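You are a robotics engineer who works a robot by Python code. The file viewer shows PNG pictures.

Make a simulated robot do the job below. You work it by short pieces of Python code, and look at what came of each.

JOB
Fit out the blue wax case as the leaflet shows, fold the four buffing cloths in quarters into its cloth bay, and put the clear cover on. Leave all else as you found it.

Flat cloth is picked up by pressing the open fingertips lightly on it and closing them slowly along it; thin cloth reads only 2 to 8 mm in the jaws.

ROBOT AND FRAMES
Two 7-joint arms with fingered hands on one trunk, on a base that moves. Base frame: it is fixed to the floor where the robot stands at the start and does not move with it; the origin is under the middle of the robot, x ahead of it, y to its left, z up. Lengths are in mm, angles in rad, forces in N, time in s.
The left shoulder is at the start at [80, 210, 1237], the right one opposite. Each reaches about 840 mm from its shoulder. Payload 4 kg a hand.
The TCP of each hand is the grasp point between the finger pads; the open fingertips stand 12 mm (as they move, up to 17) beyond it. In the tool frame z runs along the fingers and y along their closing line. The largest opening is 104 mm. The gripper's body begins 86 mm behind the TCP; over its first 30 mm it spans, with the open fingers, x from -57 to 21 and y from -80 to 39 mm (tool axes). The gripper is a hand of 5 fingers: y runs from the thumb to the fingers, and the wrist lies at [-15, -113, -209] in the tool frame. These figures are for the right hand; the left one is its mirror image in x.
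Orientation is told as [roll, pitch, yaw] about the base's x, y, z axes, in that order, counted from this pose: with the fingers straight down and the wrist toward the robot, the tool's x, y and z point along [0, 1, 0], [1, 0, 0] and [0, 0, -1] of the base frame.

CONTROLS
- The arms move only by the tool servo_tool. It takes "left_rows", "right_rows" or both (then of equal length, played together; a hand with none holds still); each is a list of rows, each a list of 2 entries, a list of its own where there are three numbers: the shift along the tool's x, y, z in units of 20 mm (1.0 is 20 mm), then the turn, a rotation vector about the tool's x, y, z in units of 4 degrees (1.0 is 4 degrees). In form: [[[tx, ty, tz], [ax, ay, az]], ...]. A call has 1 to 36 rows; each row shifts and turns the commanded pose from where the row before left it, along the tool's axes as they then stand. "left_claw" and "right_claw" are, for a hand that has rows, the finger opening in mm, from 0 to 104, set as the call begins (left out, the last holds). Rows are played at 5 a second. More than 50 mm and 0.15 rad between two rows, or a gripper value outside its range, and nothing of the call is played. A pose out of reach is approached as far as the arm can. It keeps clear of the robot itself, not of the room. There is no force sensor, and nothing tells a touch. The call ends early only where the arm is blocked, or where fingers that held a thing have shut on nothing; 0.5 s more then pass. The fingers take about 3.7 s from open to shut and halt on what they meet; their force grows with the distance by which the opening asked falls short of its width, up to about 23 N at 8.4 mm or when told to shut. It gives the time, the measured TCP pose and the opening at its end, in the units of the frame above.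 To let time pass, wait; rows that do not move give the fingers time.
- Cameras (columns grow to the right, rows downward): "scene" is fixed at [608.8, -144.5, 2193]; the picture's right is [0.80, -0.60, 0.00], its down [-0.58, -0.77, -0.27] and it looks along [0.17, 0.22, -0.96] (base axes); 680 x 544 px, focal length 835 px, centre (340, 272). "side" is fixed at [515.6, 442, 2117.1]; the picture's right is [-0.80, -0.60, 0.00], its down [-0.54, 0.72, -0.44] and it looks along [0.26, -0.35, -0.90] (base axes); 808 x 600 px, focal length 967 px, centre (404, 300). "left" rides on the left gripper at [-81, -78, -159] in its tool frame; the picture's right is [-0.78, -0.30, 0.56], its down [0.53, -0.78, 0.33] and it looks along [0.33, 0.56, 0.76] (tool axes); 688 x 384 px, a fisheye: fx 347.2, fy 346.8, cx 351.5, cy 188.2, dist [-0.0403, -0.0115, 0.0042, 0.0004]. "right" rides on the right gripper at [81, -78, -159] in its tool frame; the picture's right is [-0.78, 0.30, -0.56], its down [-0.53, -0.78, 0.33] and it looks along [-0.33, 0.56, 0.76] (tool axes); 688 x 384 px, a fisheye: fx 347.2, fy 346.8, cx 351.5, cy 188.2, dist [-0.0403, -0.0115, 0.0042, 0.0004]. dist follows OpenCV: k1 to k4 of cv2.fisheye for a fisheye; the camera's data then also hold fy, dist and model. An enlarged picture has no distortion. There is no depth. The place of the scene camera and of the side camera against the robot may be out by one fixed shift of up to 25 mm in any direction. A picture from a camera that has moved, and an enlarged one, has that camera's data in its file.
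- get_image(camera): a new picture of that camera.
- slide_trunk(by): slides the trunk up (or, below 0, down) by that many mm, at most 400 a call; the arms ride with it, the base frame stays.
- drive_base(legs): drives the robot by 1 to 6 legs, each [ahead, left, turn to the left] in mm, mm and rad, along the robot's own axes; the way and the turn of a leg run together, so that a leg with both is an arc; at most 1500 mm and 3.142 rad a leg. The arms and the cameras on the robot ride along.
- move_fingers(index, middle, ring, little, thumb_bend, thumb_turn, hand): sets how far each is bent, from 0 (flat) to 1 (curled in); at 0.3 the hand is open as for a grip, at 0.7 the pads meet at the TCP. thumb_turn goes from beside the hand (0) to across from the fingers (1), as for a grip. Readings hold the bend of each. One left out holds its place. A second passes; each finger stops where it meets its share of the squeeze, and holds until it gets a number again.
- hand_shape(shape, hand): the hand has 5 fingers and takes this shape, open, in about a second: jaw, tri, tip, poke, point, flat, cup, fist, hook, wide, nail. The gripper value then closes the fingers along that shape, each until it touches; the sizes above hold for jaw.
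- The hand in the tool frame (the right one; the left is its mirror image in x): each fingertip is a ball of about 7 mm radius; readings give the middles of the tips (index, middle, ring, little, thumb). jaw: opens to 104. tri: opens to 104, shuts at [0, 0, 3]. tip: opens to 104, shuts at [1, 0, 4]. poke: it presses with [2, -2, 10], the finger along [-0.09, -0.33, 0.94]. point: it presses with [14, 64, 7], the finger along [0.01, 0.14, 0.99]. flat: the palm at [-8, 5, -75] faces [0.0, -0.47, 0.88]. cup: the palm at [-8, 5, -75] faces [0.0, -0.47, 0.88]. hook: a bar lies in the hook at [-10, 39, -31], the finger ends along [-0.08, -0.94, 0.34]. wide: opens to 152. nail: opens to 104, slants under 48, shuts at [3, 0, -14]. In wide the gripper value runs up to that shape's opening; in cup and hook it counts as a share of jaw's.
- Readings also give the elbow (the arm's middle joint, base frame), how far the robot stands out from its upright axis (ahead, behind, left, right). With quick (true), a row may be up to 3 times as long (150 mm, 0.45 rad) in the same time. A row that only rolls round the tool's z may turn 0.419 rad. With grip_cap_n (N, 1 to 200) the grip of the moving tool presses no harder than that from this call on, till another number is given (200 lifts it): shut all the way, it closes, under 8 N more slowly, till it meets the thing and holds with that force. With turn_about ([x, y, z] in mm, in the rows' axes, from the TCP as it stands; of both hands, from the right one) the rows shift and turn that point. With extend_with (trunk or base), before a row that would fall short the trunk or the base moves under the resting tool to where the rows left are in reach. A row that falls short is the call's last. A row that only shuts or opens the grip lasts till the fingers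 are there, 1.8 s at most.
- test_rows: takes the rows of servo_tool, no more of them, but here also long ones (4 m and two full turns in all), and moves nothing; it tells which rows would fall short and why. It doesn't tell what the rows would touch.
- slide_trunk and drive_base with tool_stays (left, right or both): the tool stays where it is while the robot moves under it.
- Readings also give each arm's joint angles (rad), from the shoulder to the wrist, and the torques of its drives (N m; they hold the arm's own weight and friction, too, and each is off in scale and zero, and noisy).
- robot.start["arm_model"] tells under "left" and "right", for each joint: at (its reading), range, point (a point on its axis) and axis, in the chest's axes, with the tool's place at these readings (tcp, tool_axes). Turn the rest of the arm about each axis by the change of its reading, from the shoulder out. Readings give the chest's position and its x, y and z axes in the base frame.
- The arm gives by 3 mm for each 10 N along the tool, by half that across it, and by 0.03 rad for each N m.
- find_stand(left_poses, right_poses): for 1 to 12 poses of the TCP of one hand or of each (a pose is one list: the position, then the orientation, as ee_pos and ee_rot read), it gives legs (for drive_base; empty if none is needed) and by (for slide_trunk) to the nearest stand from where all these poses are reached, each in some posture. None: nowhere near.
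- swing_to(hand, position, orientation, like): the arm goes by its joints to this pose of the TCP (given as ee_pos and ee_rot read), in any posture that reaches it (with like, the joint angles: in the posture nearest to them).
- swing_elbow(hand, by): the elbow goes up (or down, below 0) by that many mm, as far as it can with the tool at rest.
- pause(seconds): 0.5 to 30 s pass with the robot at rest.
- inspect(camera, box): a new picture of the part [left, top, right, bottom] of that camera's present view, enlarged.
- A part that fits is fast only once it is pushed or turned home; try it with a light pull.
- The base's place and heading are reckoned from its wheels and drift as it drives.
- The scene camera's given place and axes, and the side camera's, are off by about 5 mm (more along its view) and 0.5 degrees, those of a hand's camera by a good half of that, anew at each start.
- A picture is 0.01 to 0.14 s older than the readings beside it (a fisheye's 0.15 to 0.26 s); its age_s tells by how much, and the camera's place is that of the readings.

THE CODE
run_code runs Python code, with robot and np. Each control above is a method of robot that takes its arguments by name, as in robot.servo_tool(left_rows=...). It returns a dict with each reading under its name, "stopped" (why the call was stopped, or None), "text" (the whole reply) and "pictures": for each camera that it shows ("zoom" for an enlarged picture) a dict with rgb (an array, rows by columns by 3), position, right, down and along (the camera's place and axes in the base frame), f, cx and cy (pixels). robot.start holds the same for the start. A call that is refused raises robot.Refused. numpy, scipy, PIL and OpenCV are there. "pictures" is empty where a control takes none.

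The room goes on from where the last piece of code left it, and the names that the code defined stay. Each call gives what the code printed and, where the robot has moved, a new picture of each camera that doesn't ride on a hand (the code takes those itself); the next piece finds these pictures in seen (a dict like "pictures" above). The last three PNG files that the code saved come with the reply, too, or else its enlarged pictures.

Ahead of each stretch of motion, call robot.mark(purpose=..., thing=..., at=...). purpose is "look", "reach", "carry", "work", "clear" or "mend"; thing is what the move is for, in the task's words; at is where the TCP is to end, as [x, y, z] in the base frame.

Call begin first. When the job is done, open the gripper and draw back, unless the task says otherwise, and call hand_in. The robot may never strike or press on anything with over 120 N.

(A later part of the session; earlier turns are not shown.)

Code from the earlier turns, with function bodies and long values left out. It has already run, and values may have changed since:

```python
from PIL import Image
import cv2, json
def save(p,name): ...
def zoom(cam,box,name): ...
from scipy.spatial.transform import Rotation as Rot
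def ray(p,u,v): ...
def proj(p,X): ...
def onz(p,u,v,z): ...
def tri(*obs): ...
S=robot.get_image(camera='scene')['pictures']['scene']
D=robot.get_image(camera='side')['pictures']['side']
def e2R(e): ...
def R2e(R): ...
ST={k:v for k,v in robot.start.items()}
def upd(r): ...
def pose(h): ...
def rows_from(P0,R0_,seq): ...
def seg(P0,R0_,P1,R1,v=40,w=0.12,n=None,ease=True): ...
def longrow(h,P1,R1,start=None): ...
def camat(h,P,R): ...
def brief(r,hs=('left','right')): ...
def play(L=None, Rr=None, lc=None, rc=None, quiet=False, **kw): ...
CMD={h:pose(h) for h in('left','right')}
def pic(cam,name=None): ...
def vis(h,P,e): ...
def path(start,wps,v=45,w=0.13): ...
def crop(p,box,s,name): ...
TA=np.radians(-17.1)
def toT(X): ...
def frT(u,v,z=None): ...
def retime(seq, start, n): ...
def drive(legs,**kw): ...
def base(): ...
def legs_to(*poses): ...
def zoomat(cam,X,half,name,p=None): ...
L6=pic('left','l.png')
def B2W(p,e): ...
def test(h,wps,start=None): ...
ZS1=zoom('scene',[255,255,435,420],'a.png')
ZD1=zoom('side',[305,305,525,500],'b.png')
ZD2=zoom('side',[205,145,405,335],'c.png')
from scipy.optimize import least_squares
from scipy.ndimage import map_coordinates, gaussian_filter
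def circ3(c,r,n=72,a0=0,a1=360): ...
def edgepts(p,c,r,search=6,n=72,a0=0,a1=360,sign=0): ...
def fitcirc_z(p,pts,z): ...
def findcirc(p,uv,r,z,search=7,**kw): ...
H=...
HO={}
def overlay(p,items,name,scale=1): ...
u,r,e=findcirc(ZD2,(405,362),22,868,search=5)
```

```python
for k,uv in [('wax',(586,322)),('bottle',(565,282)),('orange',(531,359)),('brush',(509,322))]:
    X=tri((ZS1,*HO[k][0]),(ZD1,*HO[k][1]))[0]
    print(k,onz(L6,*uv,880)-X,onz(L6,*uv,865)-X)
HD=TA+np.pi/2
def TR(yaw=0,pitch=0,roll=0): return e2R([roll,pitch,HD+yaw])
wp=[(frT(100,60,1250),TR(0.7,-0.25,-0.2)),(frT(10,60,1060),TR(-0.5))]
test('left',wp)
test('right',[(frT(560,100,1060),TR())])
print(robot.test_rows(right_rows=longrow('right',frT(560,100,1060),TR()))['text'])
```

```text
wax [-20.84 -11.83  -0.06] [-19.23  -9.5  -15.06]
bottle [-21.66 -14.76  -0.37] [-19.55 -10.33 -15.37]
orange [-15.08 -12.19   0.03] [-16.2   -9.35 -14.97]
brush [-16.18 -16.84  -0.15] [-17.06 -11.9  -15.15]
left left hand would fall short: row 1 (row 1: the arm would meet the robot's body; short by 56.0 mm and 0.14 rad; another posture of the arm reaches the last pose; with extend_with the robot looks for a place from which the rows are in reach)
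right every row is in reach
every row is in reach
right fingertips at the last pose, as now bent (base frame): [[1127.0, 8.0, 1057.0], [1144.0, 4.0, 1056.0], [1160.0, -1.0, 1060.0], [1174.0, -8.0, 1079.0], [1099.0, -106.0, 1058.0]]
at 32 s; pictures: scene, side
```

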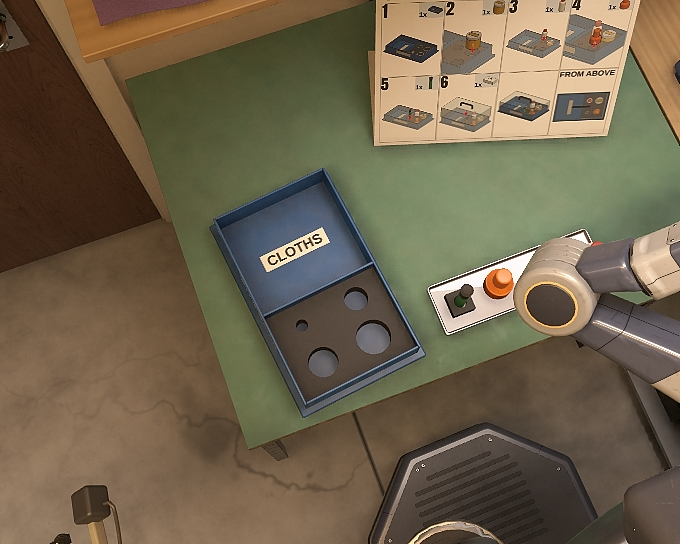

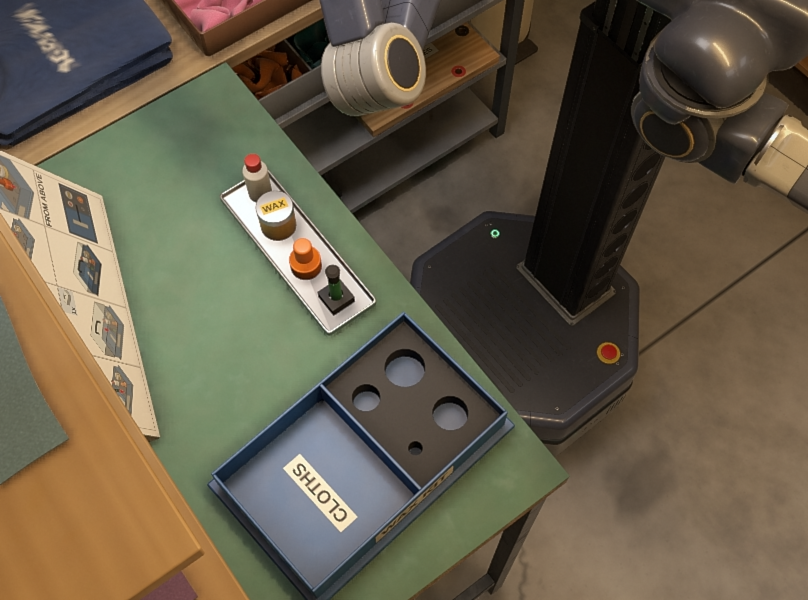

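```python
def swing(h,P,R,like=None):
    a=dict(hand=h,position=[float(x) for x in P],orientation=[float(x) for x in R2e(R)])
    if like is not None: a['like']=[float(x) for x in like]
    r=upd(robot.swing_to(**a)); CMD[h]=(np.array(P,float),R); brief(r,(h,)); print(r[h+'_joint angles'],r[h+'_elbow']); return r
wpL=[B2W([440,480,1200],[-0.2,-0.25,0.75]),(frT(10,70,1060),TR(-0.3))]
if test('left',wpL):
    robot.mark(purpose='reach',thing='orange applicator',at=wpL[-1][0].tolist())
    play(path(CMD['left'],wpL))
    P=frT(500,60,1080)
    robot.mark(purpose='reach',thing='wax tin',at=P.tolist())
    swing('right',P,TR(),like=[0.8,1.08,-1.22,2.06,0.68,-1.72,0.9])
    r=upd(robot.hand_shape(shape='tri',hand='right')); print(r['right_fingertips'],r['right_bend'])
    L8=pic('left','l.png'); R8=pic('right','r.png')
```

```text
left every row is in reach
t 35.8 stopped: None
  left [ 581.5   83.9 1059.6] [0.0, -0.002, 0.969] grip 103.7
t 40.6 stopped: None
  right [1046.1  -70.9 1079.8] [-0.002, -0.004, 1.271] grip 103.7
[0.681, 1.314, -1.155, 2.299, 0.93, -1.977, 1.304] [1290.0, -233.0, 1152.0]
[[8.4, 58.0, 3.0], [-8.9, 58.2, 4.0], [-25.7, -7.4, -50.6], [-36.1, -10.4, -56.1], [-0.3, -58.8, 1.7]] [0.31, 0.3, 0.92, 0.92, 0.3, 0.97]
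at 41 s; pictures: scene, side, l.png, r.png
```

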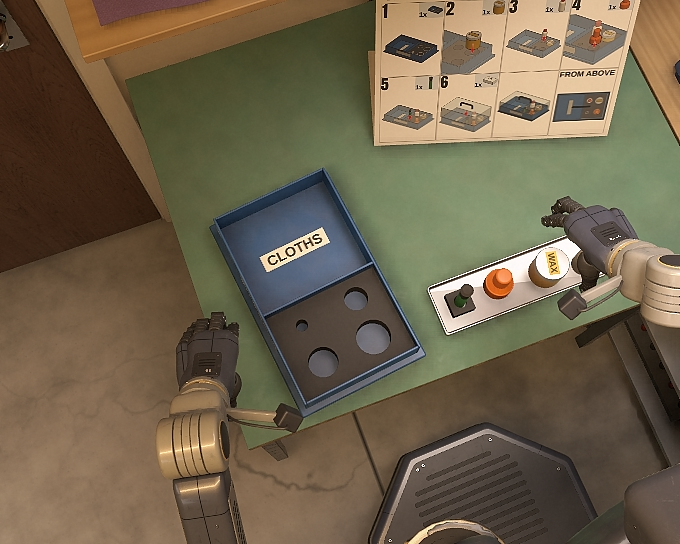

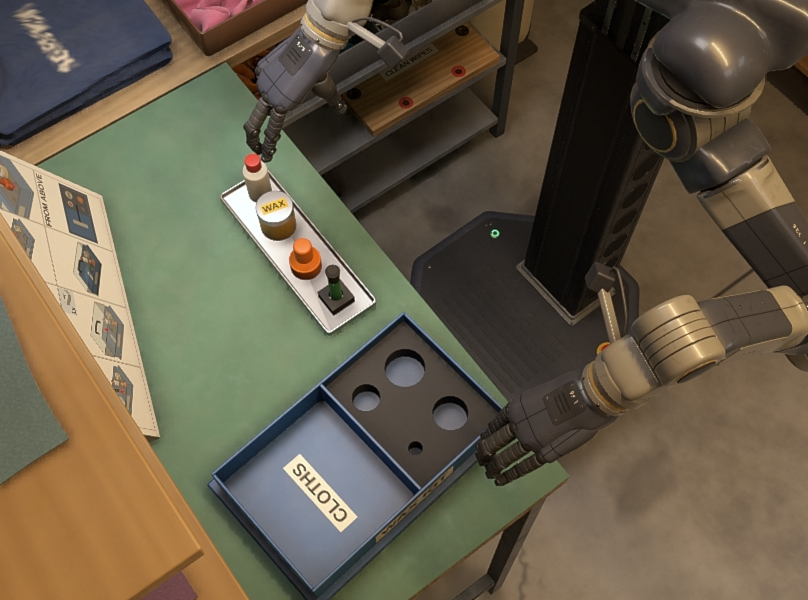

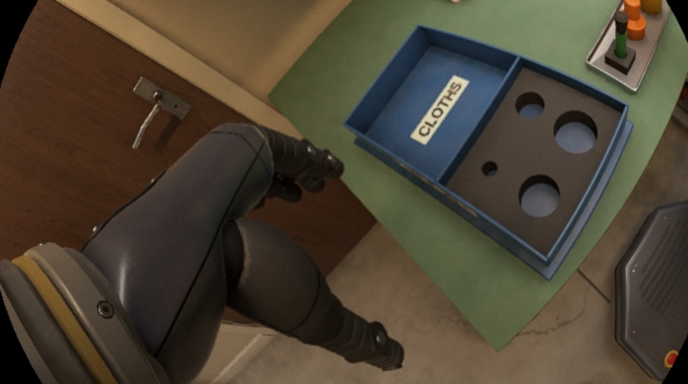

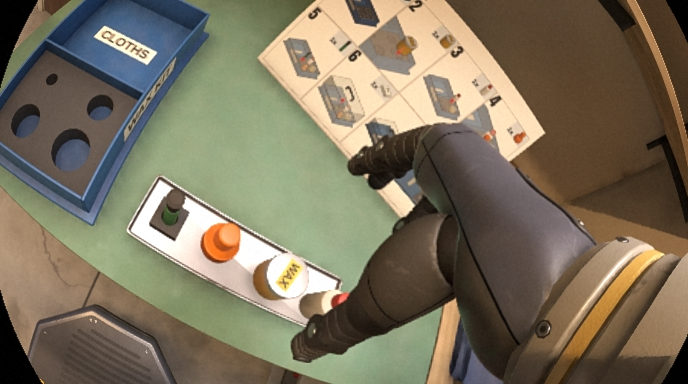

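```python
def meta(p): return {k:v for k,v in p.items() if k!='rgb'}
def Rc(p): return np.stack([p['right'],p['down'],p['along']],1).astype(float)
def corr(p,q):
    d=dict(p); R=Rc(p); d['position']=np.array(p['position'],float)+R@q[:3]; R2=R@Rot.from_rotvec(q[3:]).as_matrix()
    d['right'],d['down'],d['along']=R2.T; return d
Q={c:np.zeros(6) for c in('scene','side','left','right')}
def C(cam,p): return corr(p,Q[cam])
def zbox(cam,X,mm,p=None,minhalf=None):
    p=p or pic(cam); pc=C(cam,p); Hh,W=p['rgb'].shape[:2]
    u,v=proj(pc,X); dist=np.linalg.norm(np.array(X)-pc['position']); half=max(mm/dist*p['f'],minhalf or (Hh/12 if cam in('scene','side') else 25))
    hw=half*(W/Hh if cam in('scene','side') else 1)
    b=[max(0,int(u-hw)),max(0,int(v-half)),min(W,int(u+hw)),min(Hh,int(v+half))]
    if b[2]-b[0]<10 or b[3]-b[1]<10: return None
    return robot.inspect(camera=cam,box=b)['pictures']['zoom']
def gradimg(p,s=1.5):
    a=p['rgb'].astype(float); gx=np.stack([gaussian_filter(a[...,k],s,order=(0,1)) for k in range(3)],-1); gy=np.stack([gaussian_filter(a[...,k],s,order=(1,0)) for k in range(3)],-1)
    return gx,gy
def searchcirc(p,c,r,rng,step=0.5,a0=0,a1=360):
    gx,gy=gradimg(p,2.0); best=(-1,None); Hh,W=gx.shape[:2]
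    for dx in np.arange(-rng,rng+.01,step):
        for dy in np.arange(-rng,rng+.01,step):
            cc=np.array(c)+[dx,dy,0]; uv=proj(p,circ3(cc,r,48,a0,a1)); d=uv-proj(p,cc); d/=np.linalg.norm(d,axis=1)[:,None]
            i=np.clip(uv[:,1].astype(int),0,Hh-1); j=np.clip(uv[:,0].astype(int),0,W-1)
            g=np.linalg.norm(gx[i,j]*d[:,:1]+gy[i,j]*d[:,1:],axis=1); s=np.sqrt(g).mean()
            if s>best[0]: best=(s,cc)
    return best[1]
def meascirc(cam,c,r,rng=3,p=None,z=None,search=5,**kw):
    z=z or zbox(cam,c,r+rng+12,p)
    if z is None: return None
    zc=C(cam,z); c=searchcirc(zc,c,r,rng,0.5 if rng<8 else 1.0,**kw)
    uv,rr,e=findcirc(zc,proj(zc,c),r,c[2],search=search,**kw)
    return dict(cam=cam,z=z,uv=uv,r=rr,e=e,c=onz(zc,*uv,c[2]))
def sheet(ms,name,cell=260,cols=5):
    ims=[]
    for m in ms:
        im=m['z']['rgb'].copy(); zc=C(m['cam'],m['z'])
        if 'r' in m:
            for q in proj(zc,circ3(onz(zc,*m['uv'],m['c'][2]),m['r'],36)): cv2.circle(im,(int(q[0]),int(q[1])),2,(0,255,0),-1)
        cv2.circle(im,(int(m['uv'][0]),int(m['uv'][1])),4,(255,0,0),-1)
        ims.append(cv2.resize(im,(cell,cell),interpolation=cv2.INTER_AREA))
    while len(ims)%cols: ims.append(np.zeros((cell,cell,3),np.uint8))
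    Image.fromarray(np.vstack([np.hstack(ims[i:i+cols]) for i in range(0,len(ims),cols)])).save(name)
LM={'h_wax':([814.1,35.6,880.1],28.2),'h_bottle':([830.2,102.3,880.3],19.4),'h_orange':([725.7,51.7,880],24.3),'h_brush':([734.1,119.8,880.1],9.8),
    't_wax':([1116.6,-47.3,902],26.8),'t_cap':([1176.3,-75.4,937],11.1),'t_orange':([1037.3,-17.5,913],11.7),'t_brush':([966.7,-.5,938],10.6)}
OBS=[]; ms=[]
for cam,names in [('side',list(LM)),('scene',[k for k in LM if k!='t_cap'])]:
    p=pic(cam)
    for k in names:
        m=meascirc(cam,LM[k][0],LM[k][1],5,p); m['name']=k; ms.append(m); print(cam,k,m['c'],round(m['r'],2),round(m['e'],2))
sheet(ms,'a.png'); MS1=ms
ms=[]
for cam,p,g in [('left',L8,{'h_wax':(575,131),'h_bottle':(529,105),'h_orange':(540,196),'h_brush':(490,169)}),('right',R8,{'h_wax':(70,150),'h_bottle':(100,107),'h_orange':(25,121),'h_brush':(52,79),'t_wax':(288,275),'t_orange':(229,235),'t_brush':(176,197)})]:
    for k,uv in g.items():
        c=onz(p,*uv,LM[k][0][2]-12); m=meascirc(cam,c,LM[k][1],4,p,search=8); m['name']=k; ms.append(m); print(cam,k,m['c']-LM[k][0],round(m['r'],2),round(m['e'],2))
sheet(ms,'b.png',cols=4); MS2=ms
```

```text
side h_wax [815.65  35.76 880.1 ] 28.18 0.1
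side h_bottle [831.77 102.4  880.3 ] 19.44 0.07
side h_orange [727.25  51.9  880.  ] 24.31 0.08
side h_brush [735.71 119.91 880.1 ] 9.79 0.04
side t_wax [1116.52  -47.4   902.  ] 26.75 0.1
side t_cap [1176.6   -75.59  937.  ] 10.86 0.12
side t_orange [1037.72  -17.34  913.  ] 11.57 0.15
side t_brush [966.75  -0.59 938.  ] 10.65 0.03
scene h_wax [812.69  35.29 880.1 ] 28.17 0.1
scene h_bottle [828.7  101.93 880.3 ] 19.46 0.08
scene h_orange [724.19  51.38 880.  ] 24.32 0.1
scene h_brush [732.52 119.48 880.1 ] 9.8 0.07
scene t_wax [1113.45  -46.51  902.  ] 27.0 0.12
scene t_orange [1035.41  -17.06  913.  ] 11.68 0.18
scene t_brush [964.25  -2.62 938.  ] 10.65 0.05
left h_wax [-30.09  -6.28 -12.  ] 27.91 0.24
left h_bottle [-30.19 -10.15 -12.  ] 18.53 0.06
left h_orange [-25.65  -8.97 -12.  ] 24.2 0.17
left h_brush [-25.49 -11.49 -12.  ] 9.34 0.04
right h_wax [ -2.24 -14.34 -12.  ] 27.91 0.24
right h_bottle [ -4.65 -16.86 -12.  ] 18.32 0.05
right h_orange [  1.94 -14.74 -12.  ] 22.9 0.07
right h_brush [  0.71 -18.76 -12.  ] 9.19 0.04
right t_wax [-20.38  -4.22 -12.  ] 26.33 0.23
right t_orange [-17.95  -7.81 -12.  ] 12.52 0.06
right t_brush [-12.04 -11.65 -12.  ] 10.56 0.13
at 41 s; pictures: a.png, b.png
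```

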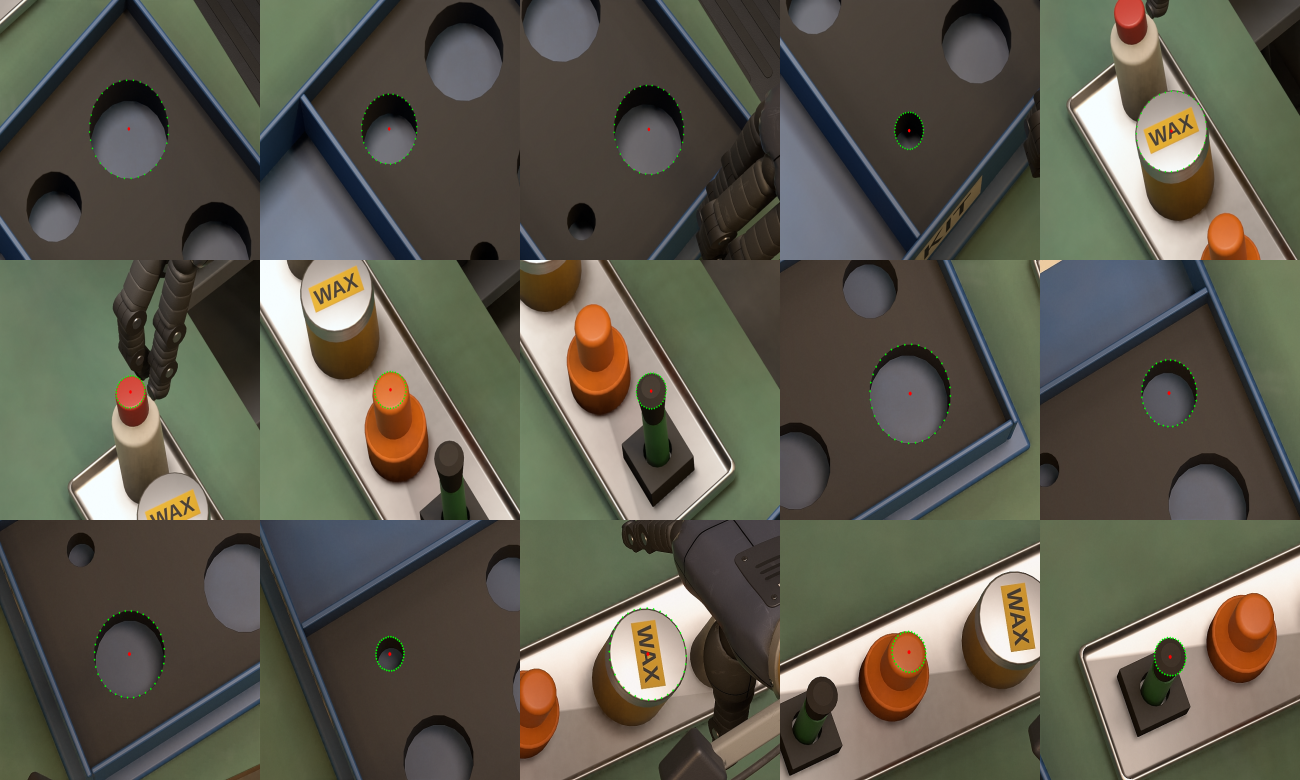

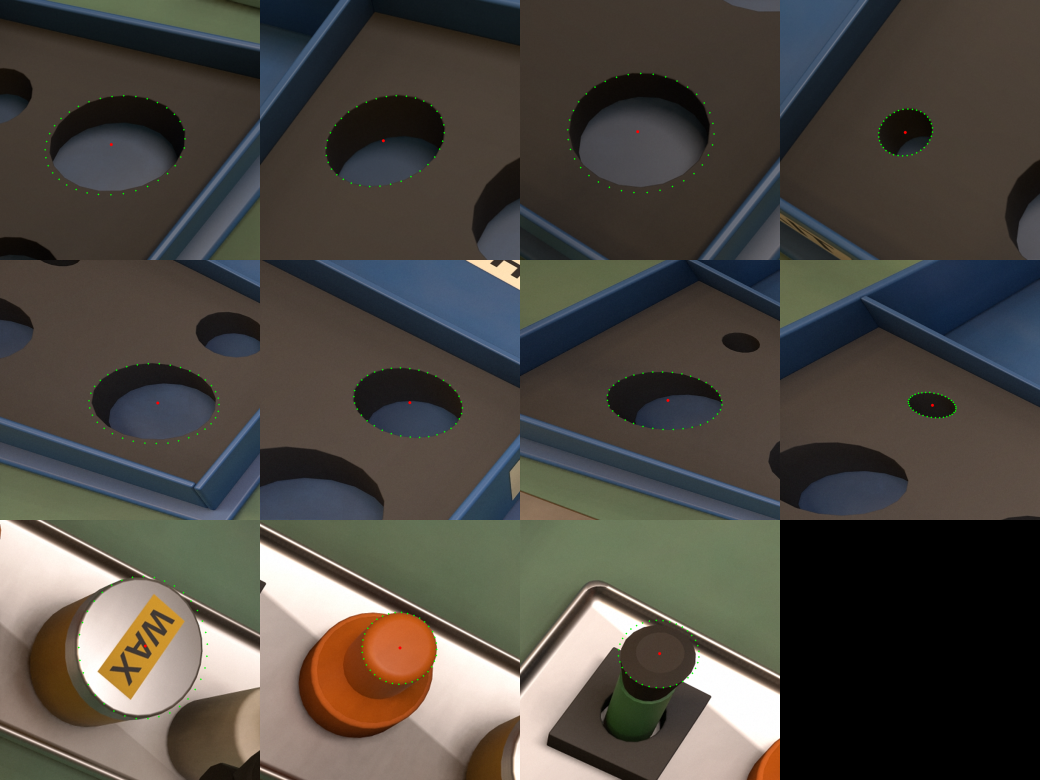

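```python
ms=[]
for m0 in MS2:
    k=m0['name']; c=onz(m0['z'],*m0['uv'],LM[k][0][2]-29); m=meascirc(m0['cam'],c,LM[k][1],3,z=m0['z'],search=6); m['name']=k; ms.append(m); print(m['cam'],k,m['c']-LM[k][0],round(m['r'],2),round(m['e'],2))
sheet(ms,'b.png',cols=4); MS2=ms
# label corners and other sharp points
for cam,p,X in [('left',L8,[800,230,818]),('right',R8,[800,230,818])]:
    pass
ZA=zoom('left',[400,60,480,155],'a.png'); ZB=zoom('right',[85,10,165,75],'c.png')
```

```text
left h_wax [-20.13  -4.19 -29.  ] 28.08 0.09
left h_bottle [-20.67  -4.39 -29.  ] 19.4 0.06
left h_orange [-19.99  -4.78 -29.  ] 24.27 0.07
left h_brush [-20.47  -4.94 -29.  ] 9.79 0.05
right h_wax [ -9.2   -6.28 -29.  ] 27.73 0.08
right h_bottle [-10.17  -7.37 -29.  ] 19.16 0.07
right h_orange [ -8.05  -7.5  -29.  ] 23.95 0.08
right h_brush [ -8.96  -8.58 -29.  ] 9.61 0.05
right t_wax [-14.55  -0.37 -29.  ] 26.74 0.09
right t_orange [-13.01  -2.41 -29.  ] 11.97 0.17
right t_brush [-11.54  -6.62 -29.  ] 10.39 0.04
at 41 s; pictures: b.png, a.png, c.png
```

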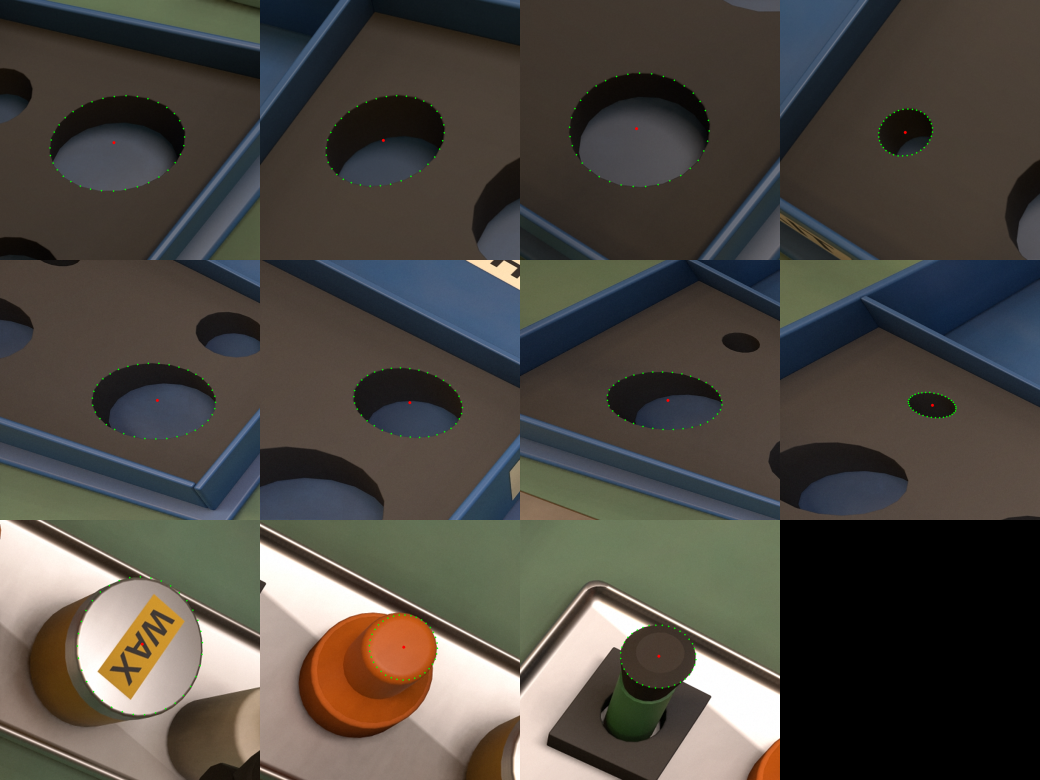

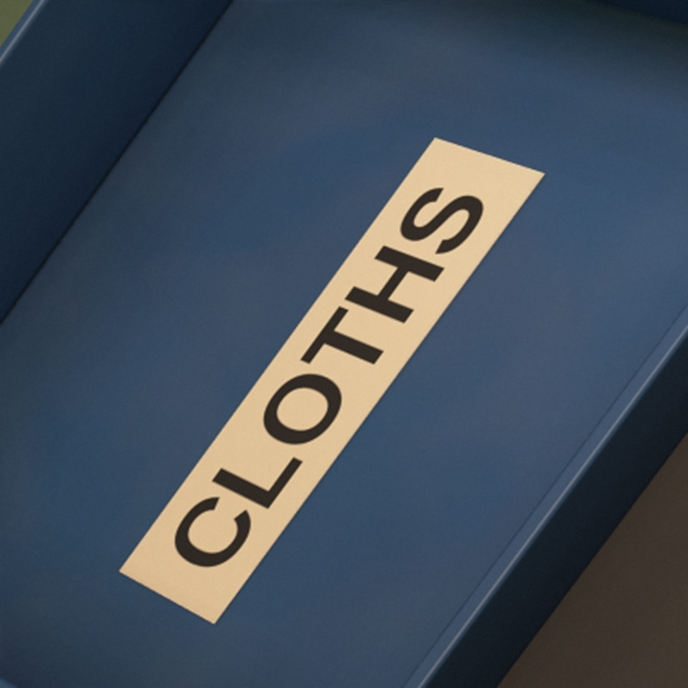

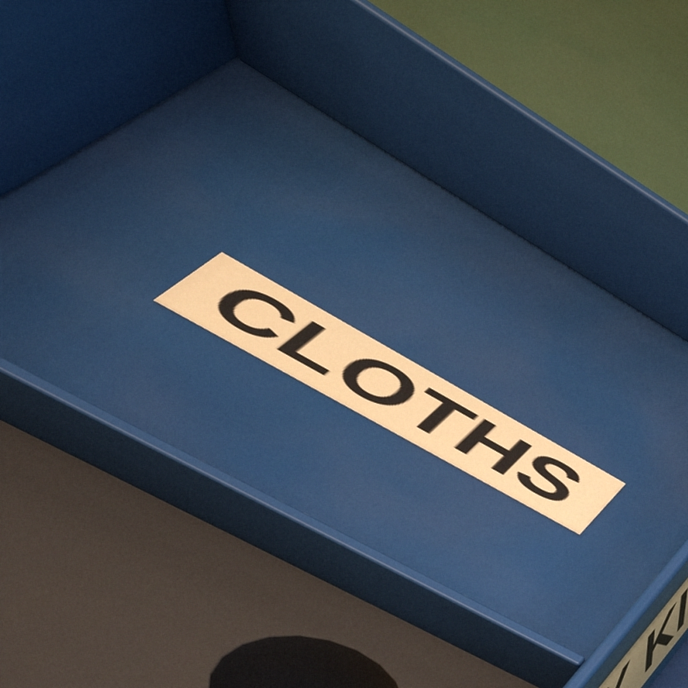

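```python
def quad(p,mask):
    n,lab,st,_=cv2.connectedComponentsWithStats(mask.astype(np.uint8))
    i=1+np.argmax(st[1:,4]); cs,_=cv2.findContours((lab==i).astype(np.uint8),cv2.RETR_EXTERNAL,cv2.CHAIN_APPROX_NONE)
    c=max(cs,key=len); hull=cv2.convexHull(c)
    for eps in np.arange(2,40,1.0):
        a=cv2.approxPolyDP(hull,eps,True)
        if len(a)==4: break
    a=a[:,0].astype(float); c=c[:,0].astype(float); lines=[]; cen=a.mean(0)
    for k in range(4):
        A,B=a[k],a[(k+1)%4]; d=(B-A)/np.linalg.norm(B-A); nn=np.array([-d[1],d[0]]); nn*=np.sign(nn@(A-cen))
        s=(c-A)@d/np.linalg.norm(B-A); sel=(abs((c-A)@nn)<3)&(s>0.1)&(s<0.9)
        pts=c[sel]+0.5*nn; m=pts.mean(0); _,_,vt=np.linalg.svd(pts-m); lines.append((vt[1],vt[1]@m))
    return np.array([np.linalg.solve([lines[k-1][0],lines[k][0]],[lines[k-1][1],lines[k][1]]) for k in range(4)])+0.5
def labelmask(p):
    a=p['rgb'].astype(int); R,B=a[...,0],a[...,2]
    hi=np.percentile(R,97); return (R>0.68*hi)&(R>B+10)
def measlabel(cam,z,guess):
    q=quad(z,labelmask(z)); out=[]
    for k,uv in guess.items():
        i=np.argmin(np.linalg.norm(q-uv,axis=1)); out.append(dict(cam=cam,z=z,uv=q[i],name=k,d=np.linalg.norm(q[i]-uv)))
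    return out
MS3=measlabel('left',ZA,dict(lCT=(119,572),lCB=(216,624),lST=(435,137),lSB=(545,173)))+measlabel('right',ZB,dict(lCT=(221,251),lCB=(152,300),lST=(626,484),lSB=(583,535)))
LX={k:tri(*[(m['z'],*m['uv']) for m in MS3 if m['name']==k])[0] for k in('lCT','lCB','lST','lSB')}
for cam,b in(('scene',[240,205,353,295]),('side',[250,443,385,543])):
    z=robot.inspect(camera=cam,box=b)['pictures']['zoom']
    MS3+=measlabel(cam,z,{k:proj(z,X+[15,5,31]) for k,X in LX.items()})
print([(m['cam'],m['name'],round(m['d'],1)) for m in MS3])
OBS=[dict(cam=m['cam'],p=meta(m['z']),uv=np.array(m['uv']),name=m['name'],r=m.get('r'),c=m.get('c'),w=(0.3 if m['name'] in('t_orange','t_brush','t_cap') else 1)) for m in MS1+MS2+MS3]
XL={k:np.array(v[0])+[-15,-5,-31] for k,v in LM.items()}; XL.update(LX)
def poseid(o): return (o['cam'],)+tuple(np.round(o['p']['position'],0))
def BA(obs=None,verbose=True):
    obs=obs or OBS
    names=sorted({o['name'] for o in obs}); cams=['scene','side','left','right']
    pids=sorted({poseid(o) for o in obs if o['cam'] in('left','right')})
    x0=np.r_[np.concatenate([Q[c] for c in cams]),np.concatenate([XL[k] for k in names]),np.zeros(6*len(pids))]
    base_={c:next(o['p'] for o in obs if o['cam']==c) for c in('scene','side')}
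    def res(x,detail=False):
        q={c:x[6*i:6*i+6] for i,c in enumerate(cams)}; X={k:x[24+3*i:27+3*i] for i,k in enumerate(names)}
        pe={k:x[24+3*len(names)+6*i:][:6] for i,k in enumerate(pids)}
        out=[];det=[]
        for o in obs:
            qq=q[o['cam']]+(pe[poseid(o)] if o['cam'] in('left','right') else 0)
            p=corr(o['p'],qq); dist=np.linalg.norm(X[o['name']]-p['position'])
            e=(proj(p,X[o['name']])-o['uv'])/p['f']*((X[o['name']]-p['position'])@p['along'])
            out+=list(e/0.25*o['w']); det.append(e)
        for c in('left','right'): out+=list(q[c][:3]/2.5)+list(q[c][3:]/0.004)
        for k in pids: out+=list(pe[k][:3]/0.5)+list(pe[k][3:]/0.0012)
        # fixed cameras: common shift and yaw are free, the rest is small
        t={c:Rc(base_[c])@q[c][:3] for c in base_}; w={c:Rc(base_[c])@q[c][3:] for c in base_}
        yaw=(w['scene'][2]+w['side'][2])/2; dp=base_['scene']['position']-base_['side']['position']
        out+=list((t['scene']-t['side']-np.cross([0,0,yaw],dp))/8)+[(w['scene'][2]-w['side'][2])/0.01]
        for c in base_: out+=list(w[c][:2]/0.007)+[t[c][2]/25]
        hz=[X[k][2] for k in names if k.startswith('h_')]; out+=list((np.array(hz)-np.mean(hz))/0.15)
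        lz=[X[k][2] for k in names if k.startswith('l')]; out+=list((np.array(lz)-np.mean(lz))/0.15)
        return det if detail else np.array(out)
    s=least_squares(res,x0,loss='soft_l1',f_scale=2,x_scale='jac')
    for i,c in enumerate(cams): Q[c]=s.x[6*i:6*i+6].copy()
    for i,k in enumerate(names): XL[k]=s.x[24+3*i:27+3*i].copy()
    det=res(s.x,True); cov=np.linalg.pinv(s.jac.T@s.jac); sd=np.sqrt(np.diag(cov))
    if verbose:
        for c in cams: print(c,Q[c][:3],np.degrees(Q[c][3:]),'rms',np.sqrt(np.mean([e@e for e,o in zip(det,obs) if o['cam']==c])).round(2))
        for i,k in enumerate(names): print(k,XL[k],sd[24+3*i:27+3*i])
        print([(o['cam'],o['name'],e.round(1).tolist()) for e,o in zip(det,obs) if np.linalg.norm(e)>0.7])
BA()
```

```text
[('left', 'lCT', np.float64(0.8)), ('left', 'lCB', np.float64(1.8)), ('left', 'lST', np.float64(0.6)), ('left', 'lSB', np.float64(0.6)), ('right', 'lCT', np.float64(1.3)), ('right', 'lCB', np.float64(1.2)), ('right', 'lST', np.float64(0.3)), ('right', 'lSB', np.float64(3.3)), ('scene', 'lCT', np.float64(17.8)), ('scene', 'lCB', np.float64(16.8)), ('scene', 'lST', np.float64(16.2)), ('scene', 'lSB', np.float64(15.1)), ('side', 'lCT', np.float64(54.4)), ('side', 'lCB', np.float64(52.3)), ('side', 'lST', np.float64(44.5)), ('side', 'lSB', np.float64(42.4))]
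scene [-15.7   19.66  11.24] [ 0.05  0.16 -0.54] rms 0.1
side [21.3  22.73  6.03] [-0.02 -0.33 -0.56] rms 0.09
left [ 0.7  -0.21  2.71] [-0.09  0.06 -0.16] rms 0.04
right [ 0.81  0.05 -3.1 ] [0.02 0.01 0.12] rms 0.04
h_bottle [814.74 101.94 840.76] [2.09 2.68 4.18]
h_brush [716.58 118.83 840.79] [2.11 2.77 4.18]
h_orange [708.76  49.46 840.75] [2.08 2.44 4.18]
h_wax [799.03  33.93 840.75] [2.03 2.37 4.18]
lCB [726.21 234.39 811.53] [2.22 3.51 4.5 ]
lCT [731.27 263.96 811.51] [2.25 3.72 4.5 ]
lSB [844.12 214.05 811.49] [2.27 3.38 4.5 ]
lST [849.22 243.66 811.47] [2.31 3.59 4.5 ]
t_brush [954.64  -2.69 896.36] [2.6  2.32 4.06]
t_cap [ 701.5   280.53 1723.86] [4.08 4.19 2.42]
t_orange [1025.98  -17.43  874.8 ] [3.1  2.36 4.4 ]
t_wax [1105.67  -46.66  864.93] [3.66 2.35 4.33]
[]
at 41 s; pictures: 166_zoom.png, 167_zoom.png
```

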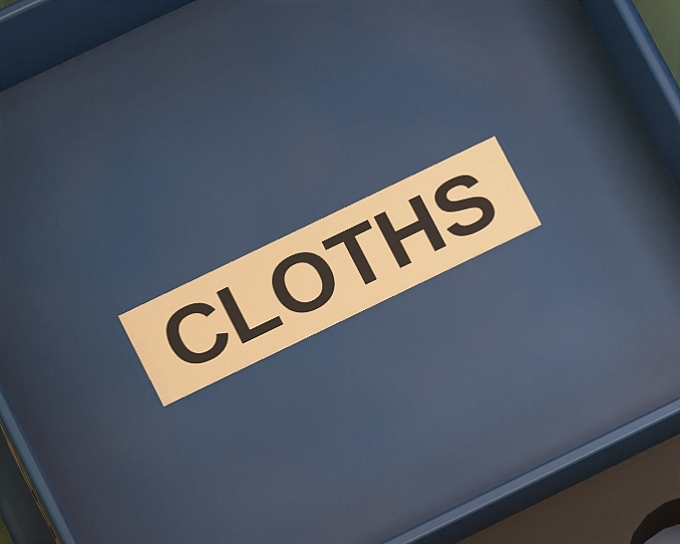

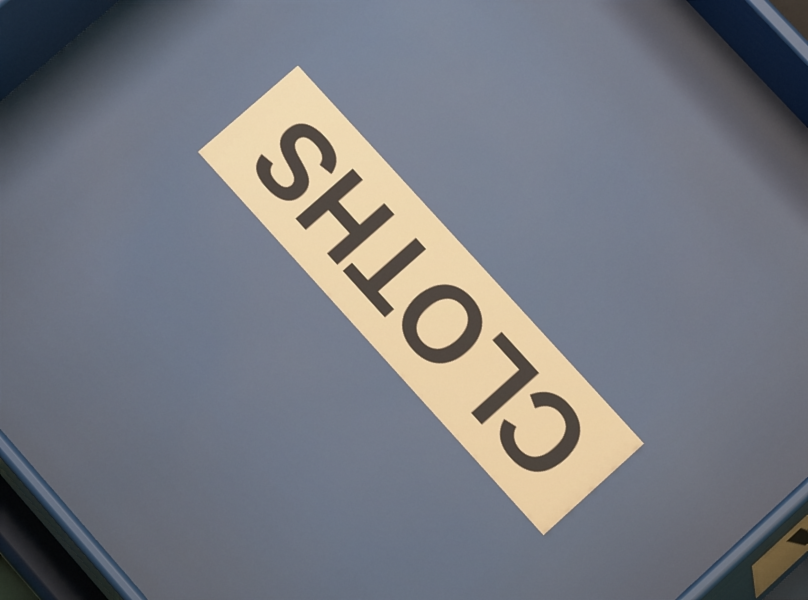

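```python
XL['t_cap']=onz(C('side',[o for o in OBS if o['name']=='t_cap'][0]['p']),*[o for o in OBS if o['name']=='t_cap'][0]['uv'],900)
Rg=TR(0.5); Pt=XL['t_wax'].copy()
P=np.r_[Pt[:2],945]
print(test('right',[(P,Rg),(np.r_[Pt[:2],855],Rg),(np.r_[Pt[:2],960],Rg),(np.r_[XL['h_wax'][:2],960],TR(0.85)),(np.r_[XL['h_wax'][:2],860],TR(0.85))]))
robot.mark(purpose='reach',thing='wax tin',at=P.tolist())
r=play(None,path(CMD['right'],[(P,Rg)],v=35,w=0.11),rc=80)
print(r['right_fingertips'],r['right_joint angles'])
R9=pic('right','r.png')
```

```text
right every row is in reach
True
t 43.0 stopped: None
  right [1105.6  -46.7  945. ] [-0.004, 0.0, 1.773] grip 78.8
[[8.7, 48.0, 4.8], [-8.5, 46.7, 3.7], [-24.8, -6.4, -55.6], [-37.2, -9.5, -62.3], [-0.4, -48.1, 3.4]] [1.274, 1.054, -1.656, 2.101, 0.852, -1.15, 0.37]
at 43 s; pictures: scene, side, r.png
```

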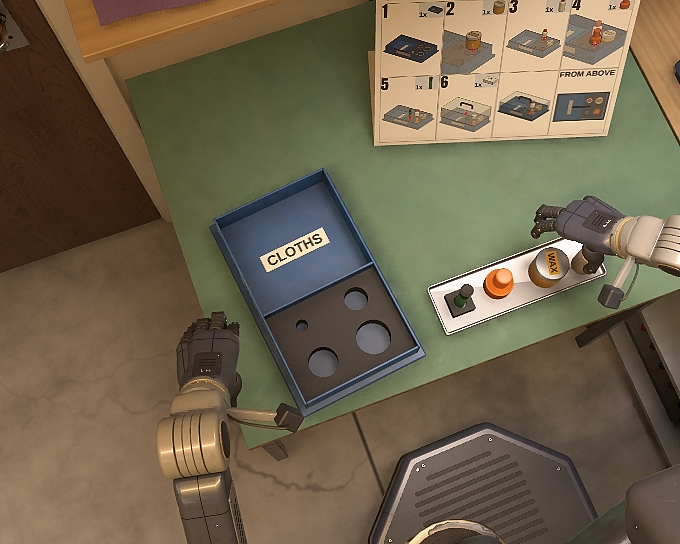

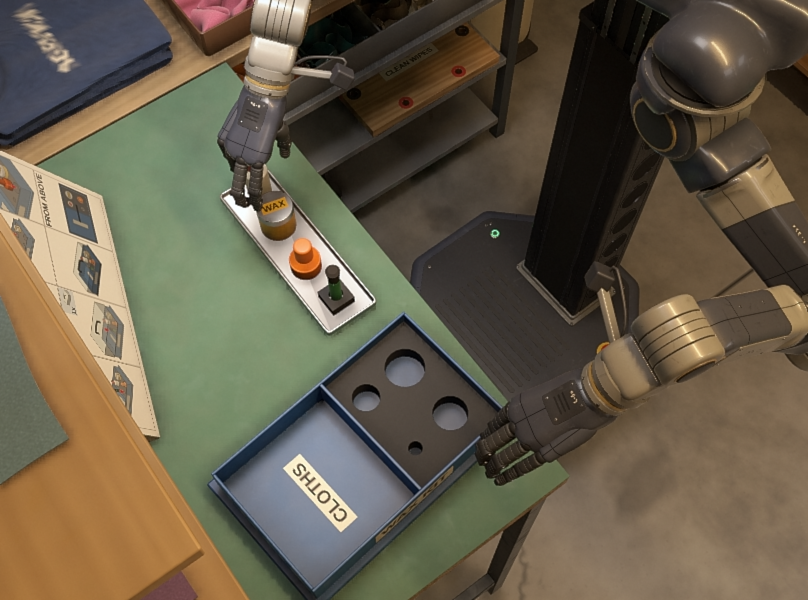

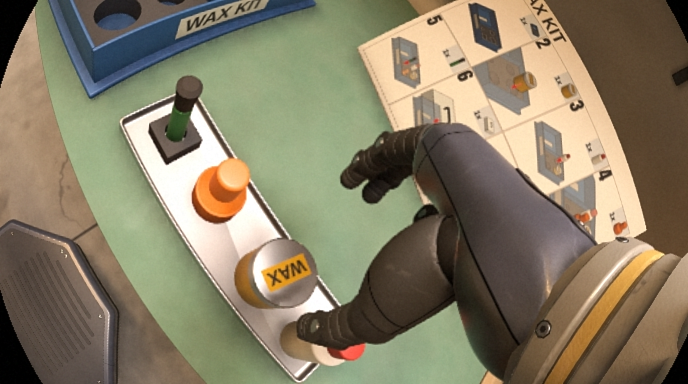

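```python
def addobs(ms):
    for m in ms: OBS.append(dict(cam=m['cam'],p=meta(m['z']),uv=np.array(m['uv']),name=m['name'],r=m.get('r'),c=m.get('c'),w=m.get('w',0.3 if m['name'] in('t_orange','t_brush','t_cap') else 1)))
def yellowmask(p):
    a=p['rgb'].astype(float); hsv=cv2.cvtColor(p['rgb'],cv2.COLOR_RGB2HSV)
    m=(hsv[...,0]>14)&(hsv[...,0]<30)&(hsv[...,1]>130)&(hsv[...,2]>120)
    return m
ms=[]
for k in('t_wax','t_orange','t_brush','h_wax','h_bottle'):
    m=meascirc('right',XL[k],LM[k][1],4,R9,search=7)
    if m: m['name']=k; ms.append(m); print(k,m['c']-XL[k],round(m['r'],2),round(m['e'],2))
wz=[m for m in MS1+MS2+ms if m['name']=='t_wax']; wm=[]
for m in wz:
    zc=C(m['cam'],m['z']); disc=np.zeros(m['z']['rgb'].shape[:2],np.uint8); cv2.fillPoly(disc,[proj(zc,circ3(XL['t_wax'],25)).astype(np.int32)],1)
    q=quad(m['z'],yellowmask(m['z'])&(disc>0)); X=np.array([onz(zc,*uv,XL['t_wax'][2]) for uv in q]); 
    ang=np.degrees(np.arctan2(*(X-X.mean(0))[:,[1,0]].T))%360; o=np.argsort(ang); print(m['cam'],ang[o].round(),X.mean(0))
    for j,i in enumerate(o): wm.append(dict(cam=m['cam'],z=m['z'],uv=q[i],name='w%d'%j,X=X[i]))
sheet(ms+wm[::3],'a.png')
```

```text
t_wax [ 0.79 -3.06  0.  ] 26.9 0.13
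t_orange [ 0.67 -3.81  0.  ] 11.68 0.07
t_brush [ 3.54 -3.98  0.  ] 10.14 0.12
h_wax [ 3.59 -4.49  0.  ] 28.06 0.22
h_bottle [ 1.24 -3.31  0.  ] 19.35 0.15
side [ 36.  84. 216. 264.] [1106.16  -46.95  864.93]
scene [ 36.  84. 216. 264.] [1105.87  -47.11  864.93]
right [ 36.  84. 216. 264.] [1105.95  -47.01  864.93]
right [ 37.  86. 217. 265.] [1106.34  -49.22  864.93]
at 43 s; pictures: a.png
```

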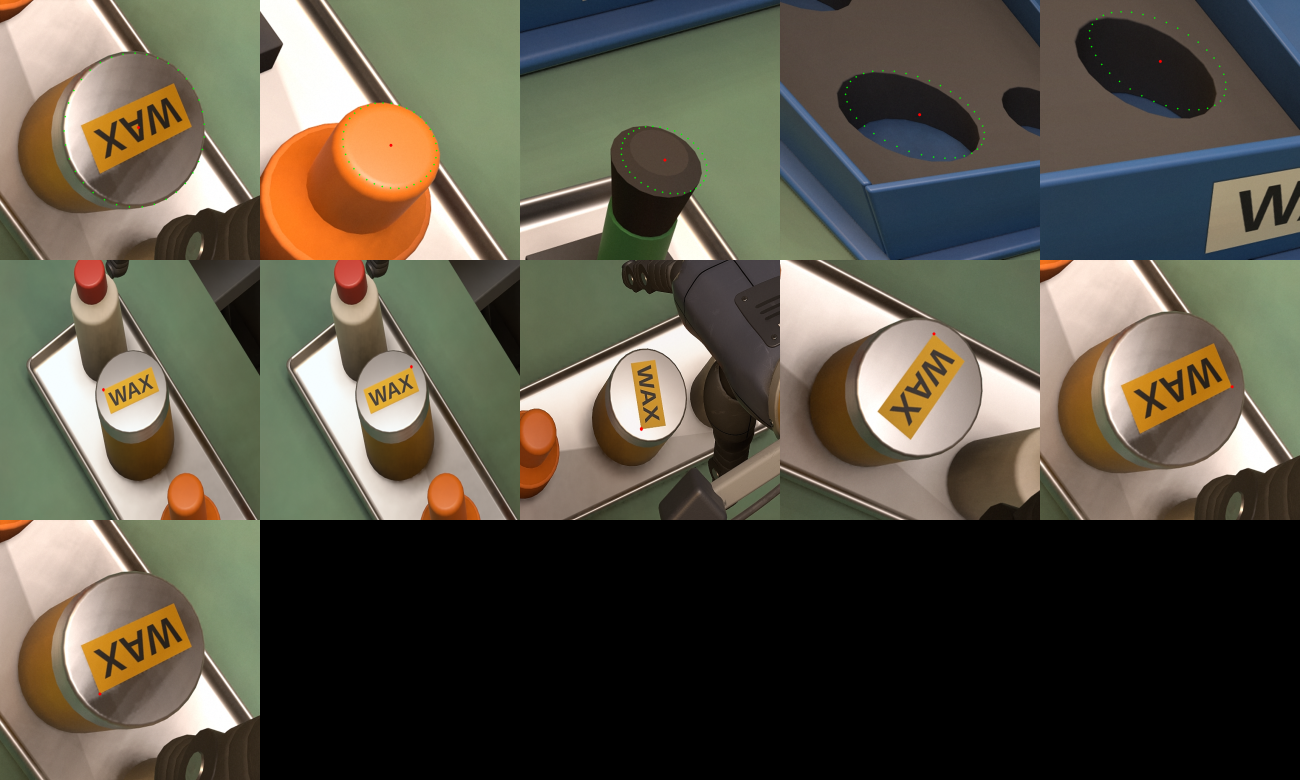

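```python
def wait(s=0.5): return upd(robot.pause(seconds=s))
r=wait(); brief(r,('right',)); R9=pic('right')
wm=wm[:12]; ms=[]
for k in('t_wax','t_orange','t_brush','h_wax','h_bottle'):
    m=meascirc('right',XL[k],LM[k][1],8,R9,search=7)
    if m: m['name']=k; ms.append(m); print(k,m['c']-XL[k],round(m['r'],2),round(m['e'],2))
def waxlabel(m,c):
    zc=C(m['cam'],m['z']); disc=np.zeros(m['z']['rgb'].shape[:2],np.uint8); cv2.fillPoly(disc,[proj(zc,circ3(c,25)).astype(np.int32)],1)
    q=quad(m['z'],yellowmask(m['z'])&(disc>0)); X=np.array([onz(zc,*uv,c[2]) for uv in q]); 
    ang=np.degrees(np.arctan2(*(X-X.mean(0))[:,[1,0]].T))%360; o=np.argsort(ang); print(m['cam'],ang[o].round(1),X.mean(0))
    return [dict(cam=m['cam'],z=m['z'],uv=q[i],name='w%d'%j,X=X[i]) for j,i in enumerate(o)]
wm+=waxlabel(ms[0],XL['t_wax'])
sheet(ms,'a.png')
```

```text
t 43.5 stopped: None
  right [1105.7  -46.8  945.6] [-0.003, 0.0, 1.77] grip 78.8
t_wax [ 0.6  -2.11  0.  ] 27.21 0.08
t_orange [-0.73 -1.94  0.  ] 11.82 0.11
t_brush [ 1.13 -1.68  0.  ] 10.88 0.04
h_wax [ 1.27 -1.74  0.  ] 28.67 0.11
h_bottle [ 1.38 -1.93  0.  ] 19.79 0.07
right [ 35.9  84.6 215.9 264.5] [1106.73  -48.82  864.93]
at 43 s; pictures: scene, side, a.png
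```

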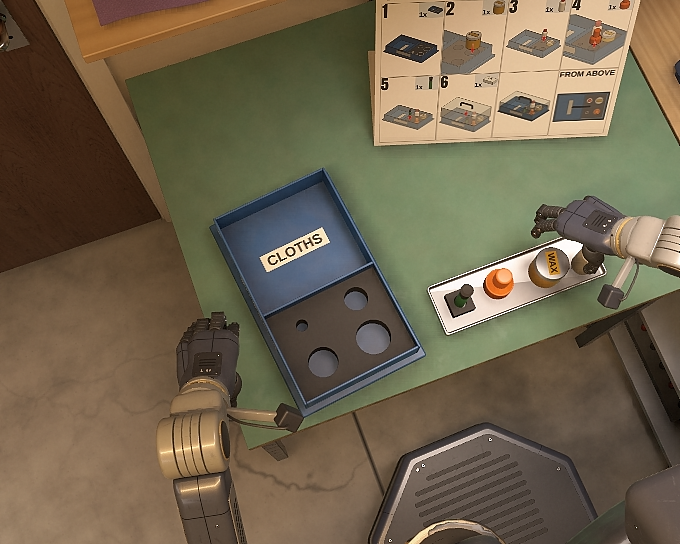

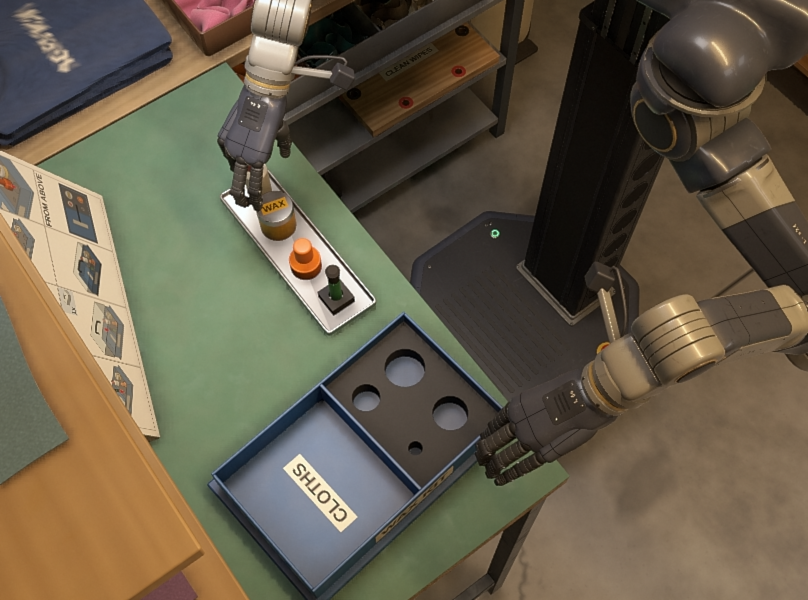

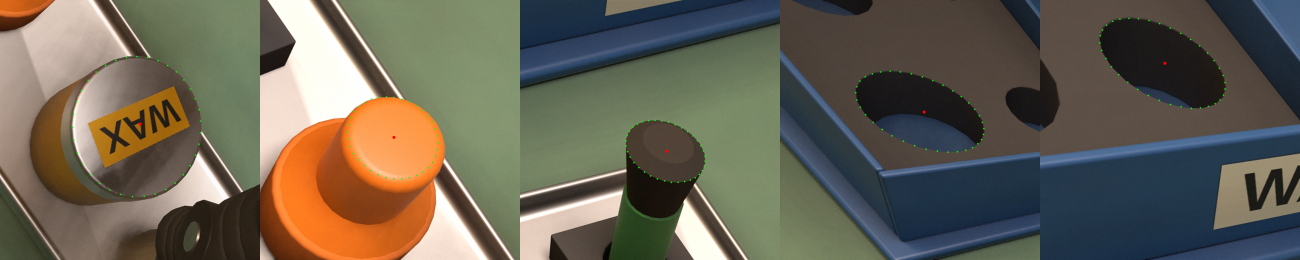

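```python
addobs(ms+wm)
for m in wm: XL[m['name']]=m['X']
OBS[:]=[o for o in OBS if o['name']!='t_cap']
BA()
print(np.linalg.norm(XL['lCT']-XL['lST']),np.linalg.norm(XL['lCT']-XL['lCB']))
sc,sd=C('scene',S),C('side',D)
for n,a,b in [('rim NR',(586,302),(370,23)),('rim NL',(212,488),(687,329)),('flange NL',(203,536),(711,374))]:
    print(n,tri((C('scene',ZS1),*a),(C('side',ZD1),*b)))
print('table',tri((sc,248,449),(sd,568,478)))
```

```text
scene [-17.24  18.57   7.55] [ 0.06  0.25 -0.55] rms 0.19
side [20.51 21.9   2.45] [-0.05 -0.35 -0.52] rms 0.12
left [ 0.86 -0.63  3.2 ] [-0.07  0.09 -0.15] rms 0.04
right [ 2.42  0.5  -2.19] [-0.    0.02  0.11] rms 0.26
h_bottle [816.32 102.64 838.98] [1.53 1.62 2.74]
h_brush [717.74 119.62 839.01] [1.74 1.73 2.74]
h_orange [709.84  49.98 838.98] [1.73 1.63 2.74]
h_wax [800.48  34.35 838.99] [1.53 1.53 2.73]
lCB [727.48 235.63 809.58] [1.83 2.02 2.91]
lCT [732.58 265.32 809.56] [1.85 2.11 2.91]
lSB [845.88 215.18 809.55] [1.6  1.88 2.91]
lST [851.02 244.91 809.53] [1.63 1.97 2.91]
t_brush [956.76  -2.42 894.89] [1.46 1.5  2.73]
t_orange [1027.8   -17.42  874.06] [1.55 1.53 2.94]
t_wax [1108.53  -46.74  863.02] [1.66 1.52 2.89]
w0 [1126.49  -34.21  863.14] [1.71 1.54 2.88]
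w1 [1110.83  -25.36  863.5 ] [1.66 1.52 2.84]
w2 [1091.16  -59.9   863.22] [1.62 1.5  2.88]
w3 [1106.72  -68.81  862.97] [1.67 1.52 2.94]
[('right', 't_orange', [1.0, 0.4])]
120.18469521616588 30.12410512120849
rim NR (array([847.07, -25.31, 860.  ]), array([0.37, 0.37]))
rim NL (array([646.48,  10.13, 862.33]), array([1.06, 1.06]))
flange NL (array([632.29,   0.77, 803.58]), array([0.49, 0.49]))
table (array([531.61,  14.81, 795.17]), array([0.5, 0.5]))
at 43 s; pictures: none, as the robot has not moved
```

```python
def grip(h,w,cap=None,n=1):
    a={h+'_rows':[[[0,0,0],[0,0,0]]]*n,h+'_claw':w}
    if cap: a['grip_cap_n']=cap
    r=upd(robot.servo_tool(**a)); print('t',r['t'],r['stopped'],'grip',r[h+'_grip_width'],r[h+'_fingertips']); return r
def go(h,wps,v=35,w=0.11,claw=None,slow=None,**kw):
    s=path(CMD[h],wps,v,w)
    if slow:  # split the last row for a soft landing
        prev=s[-2] if len(s)>1 else CMD[h]
        s=s[:-1]+[seg(*prev,*s[-1],n=100)[i] for i in slow]
    return play(s if h=='left' else None,s if h=='right' else None,lc=claw if h=='left' else None,rc=claw if h=='right' else None,**kw)
Pt=XL['t_wax']; P=np.r_[Pt[:2],850]
robot.mark(purpose='reach',thing='wax tin',at=P.tolist())
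go('right',[(P,Rg)],v=25,slow=[69,99])
grip('right',0,cap=14)
wait()
R10=pic('right','r.png')
z=zbox('right',Pt,70,R10); save(z,'a.png')
```

```text
t 44.8 stopped: None
  right [1107.9  -47.   849.9] [-0.002, 0.0, 1.77] grip 78.8
t 46.7 None grip 48.4 [[8.8, 30.8, 4.4], [-9.6, 31.9, 3.7], [-25.4, -7.3, -59.8], [-36.9, -7.4, -65.2], [-1.0, -33.5, 3.2]]
at 47 s; pictures: scene, side, r.png, a.png
```

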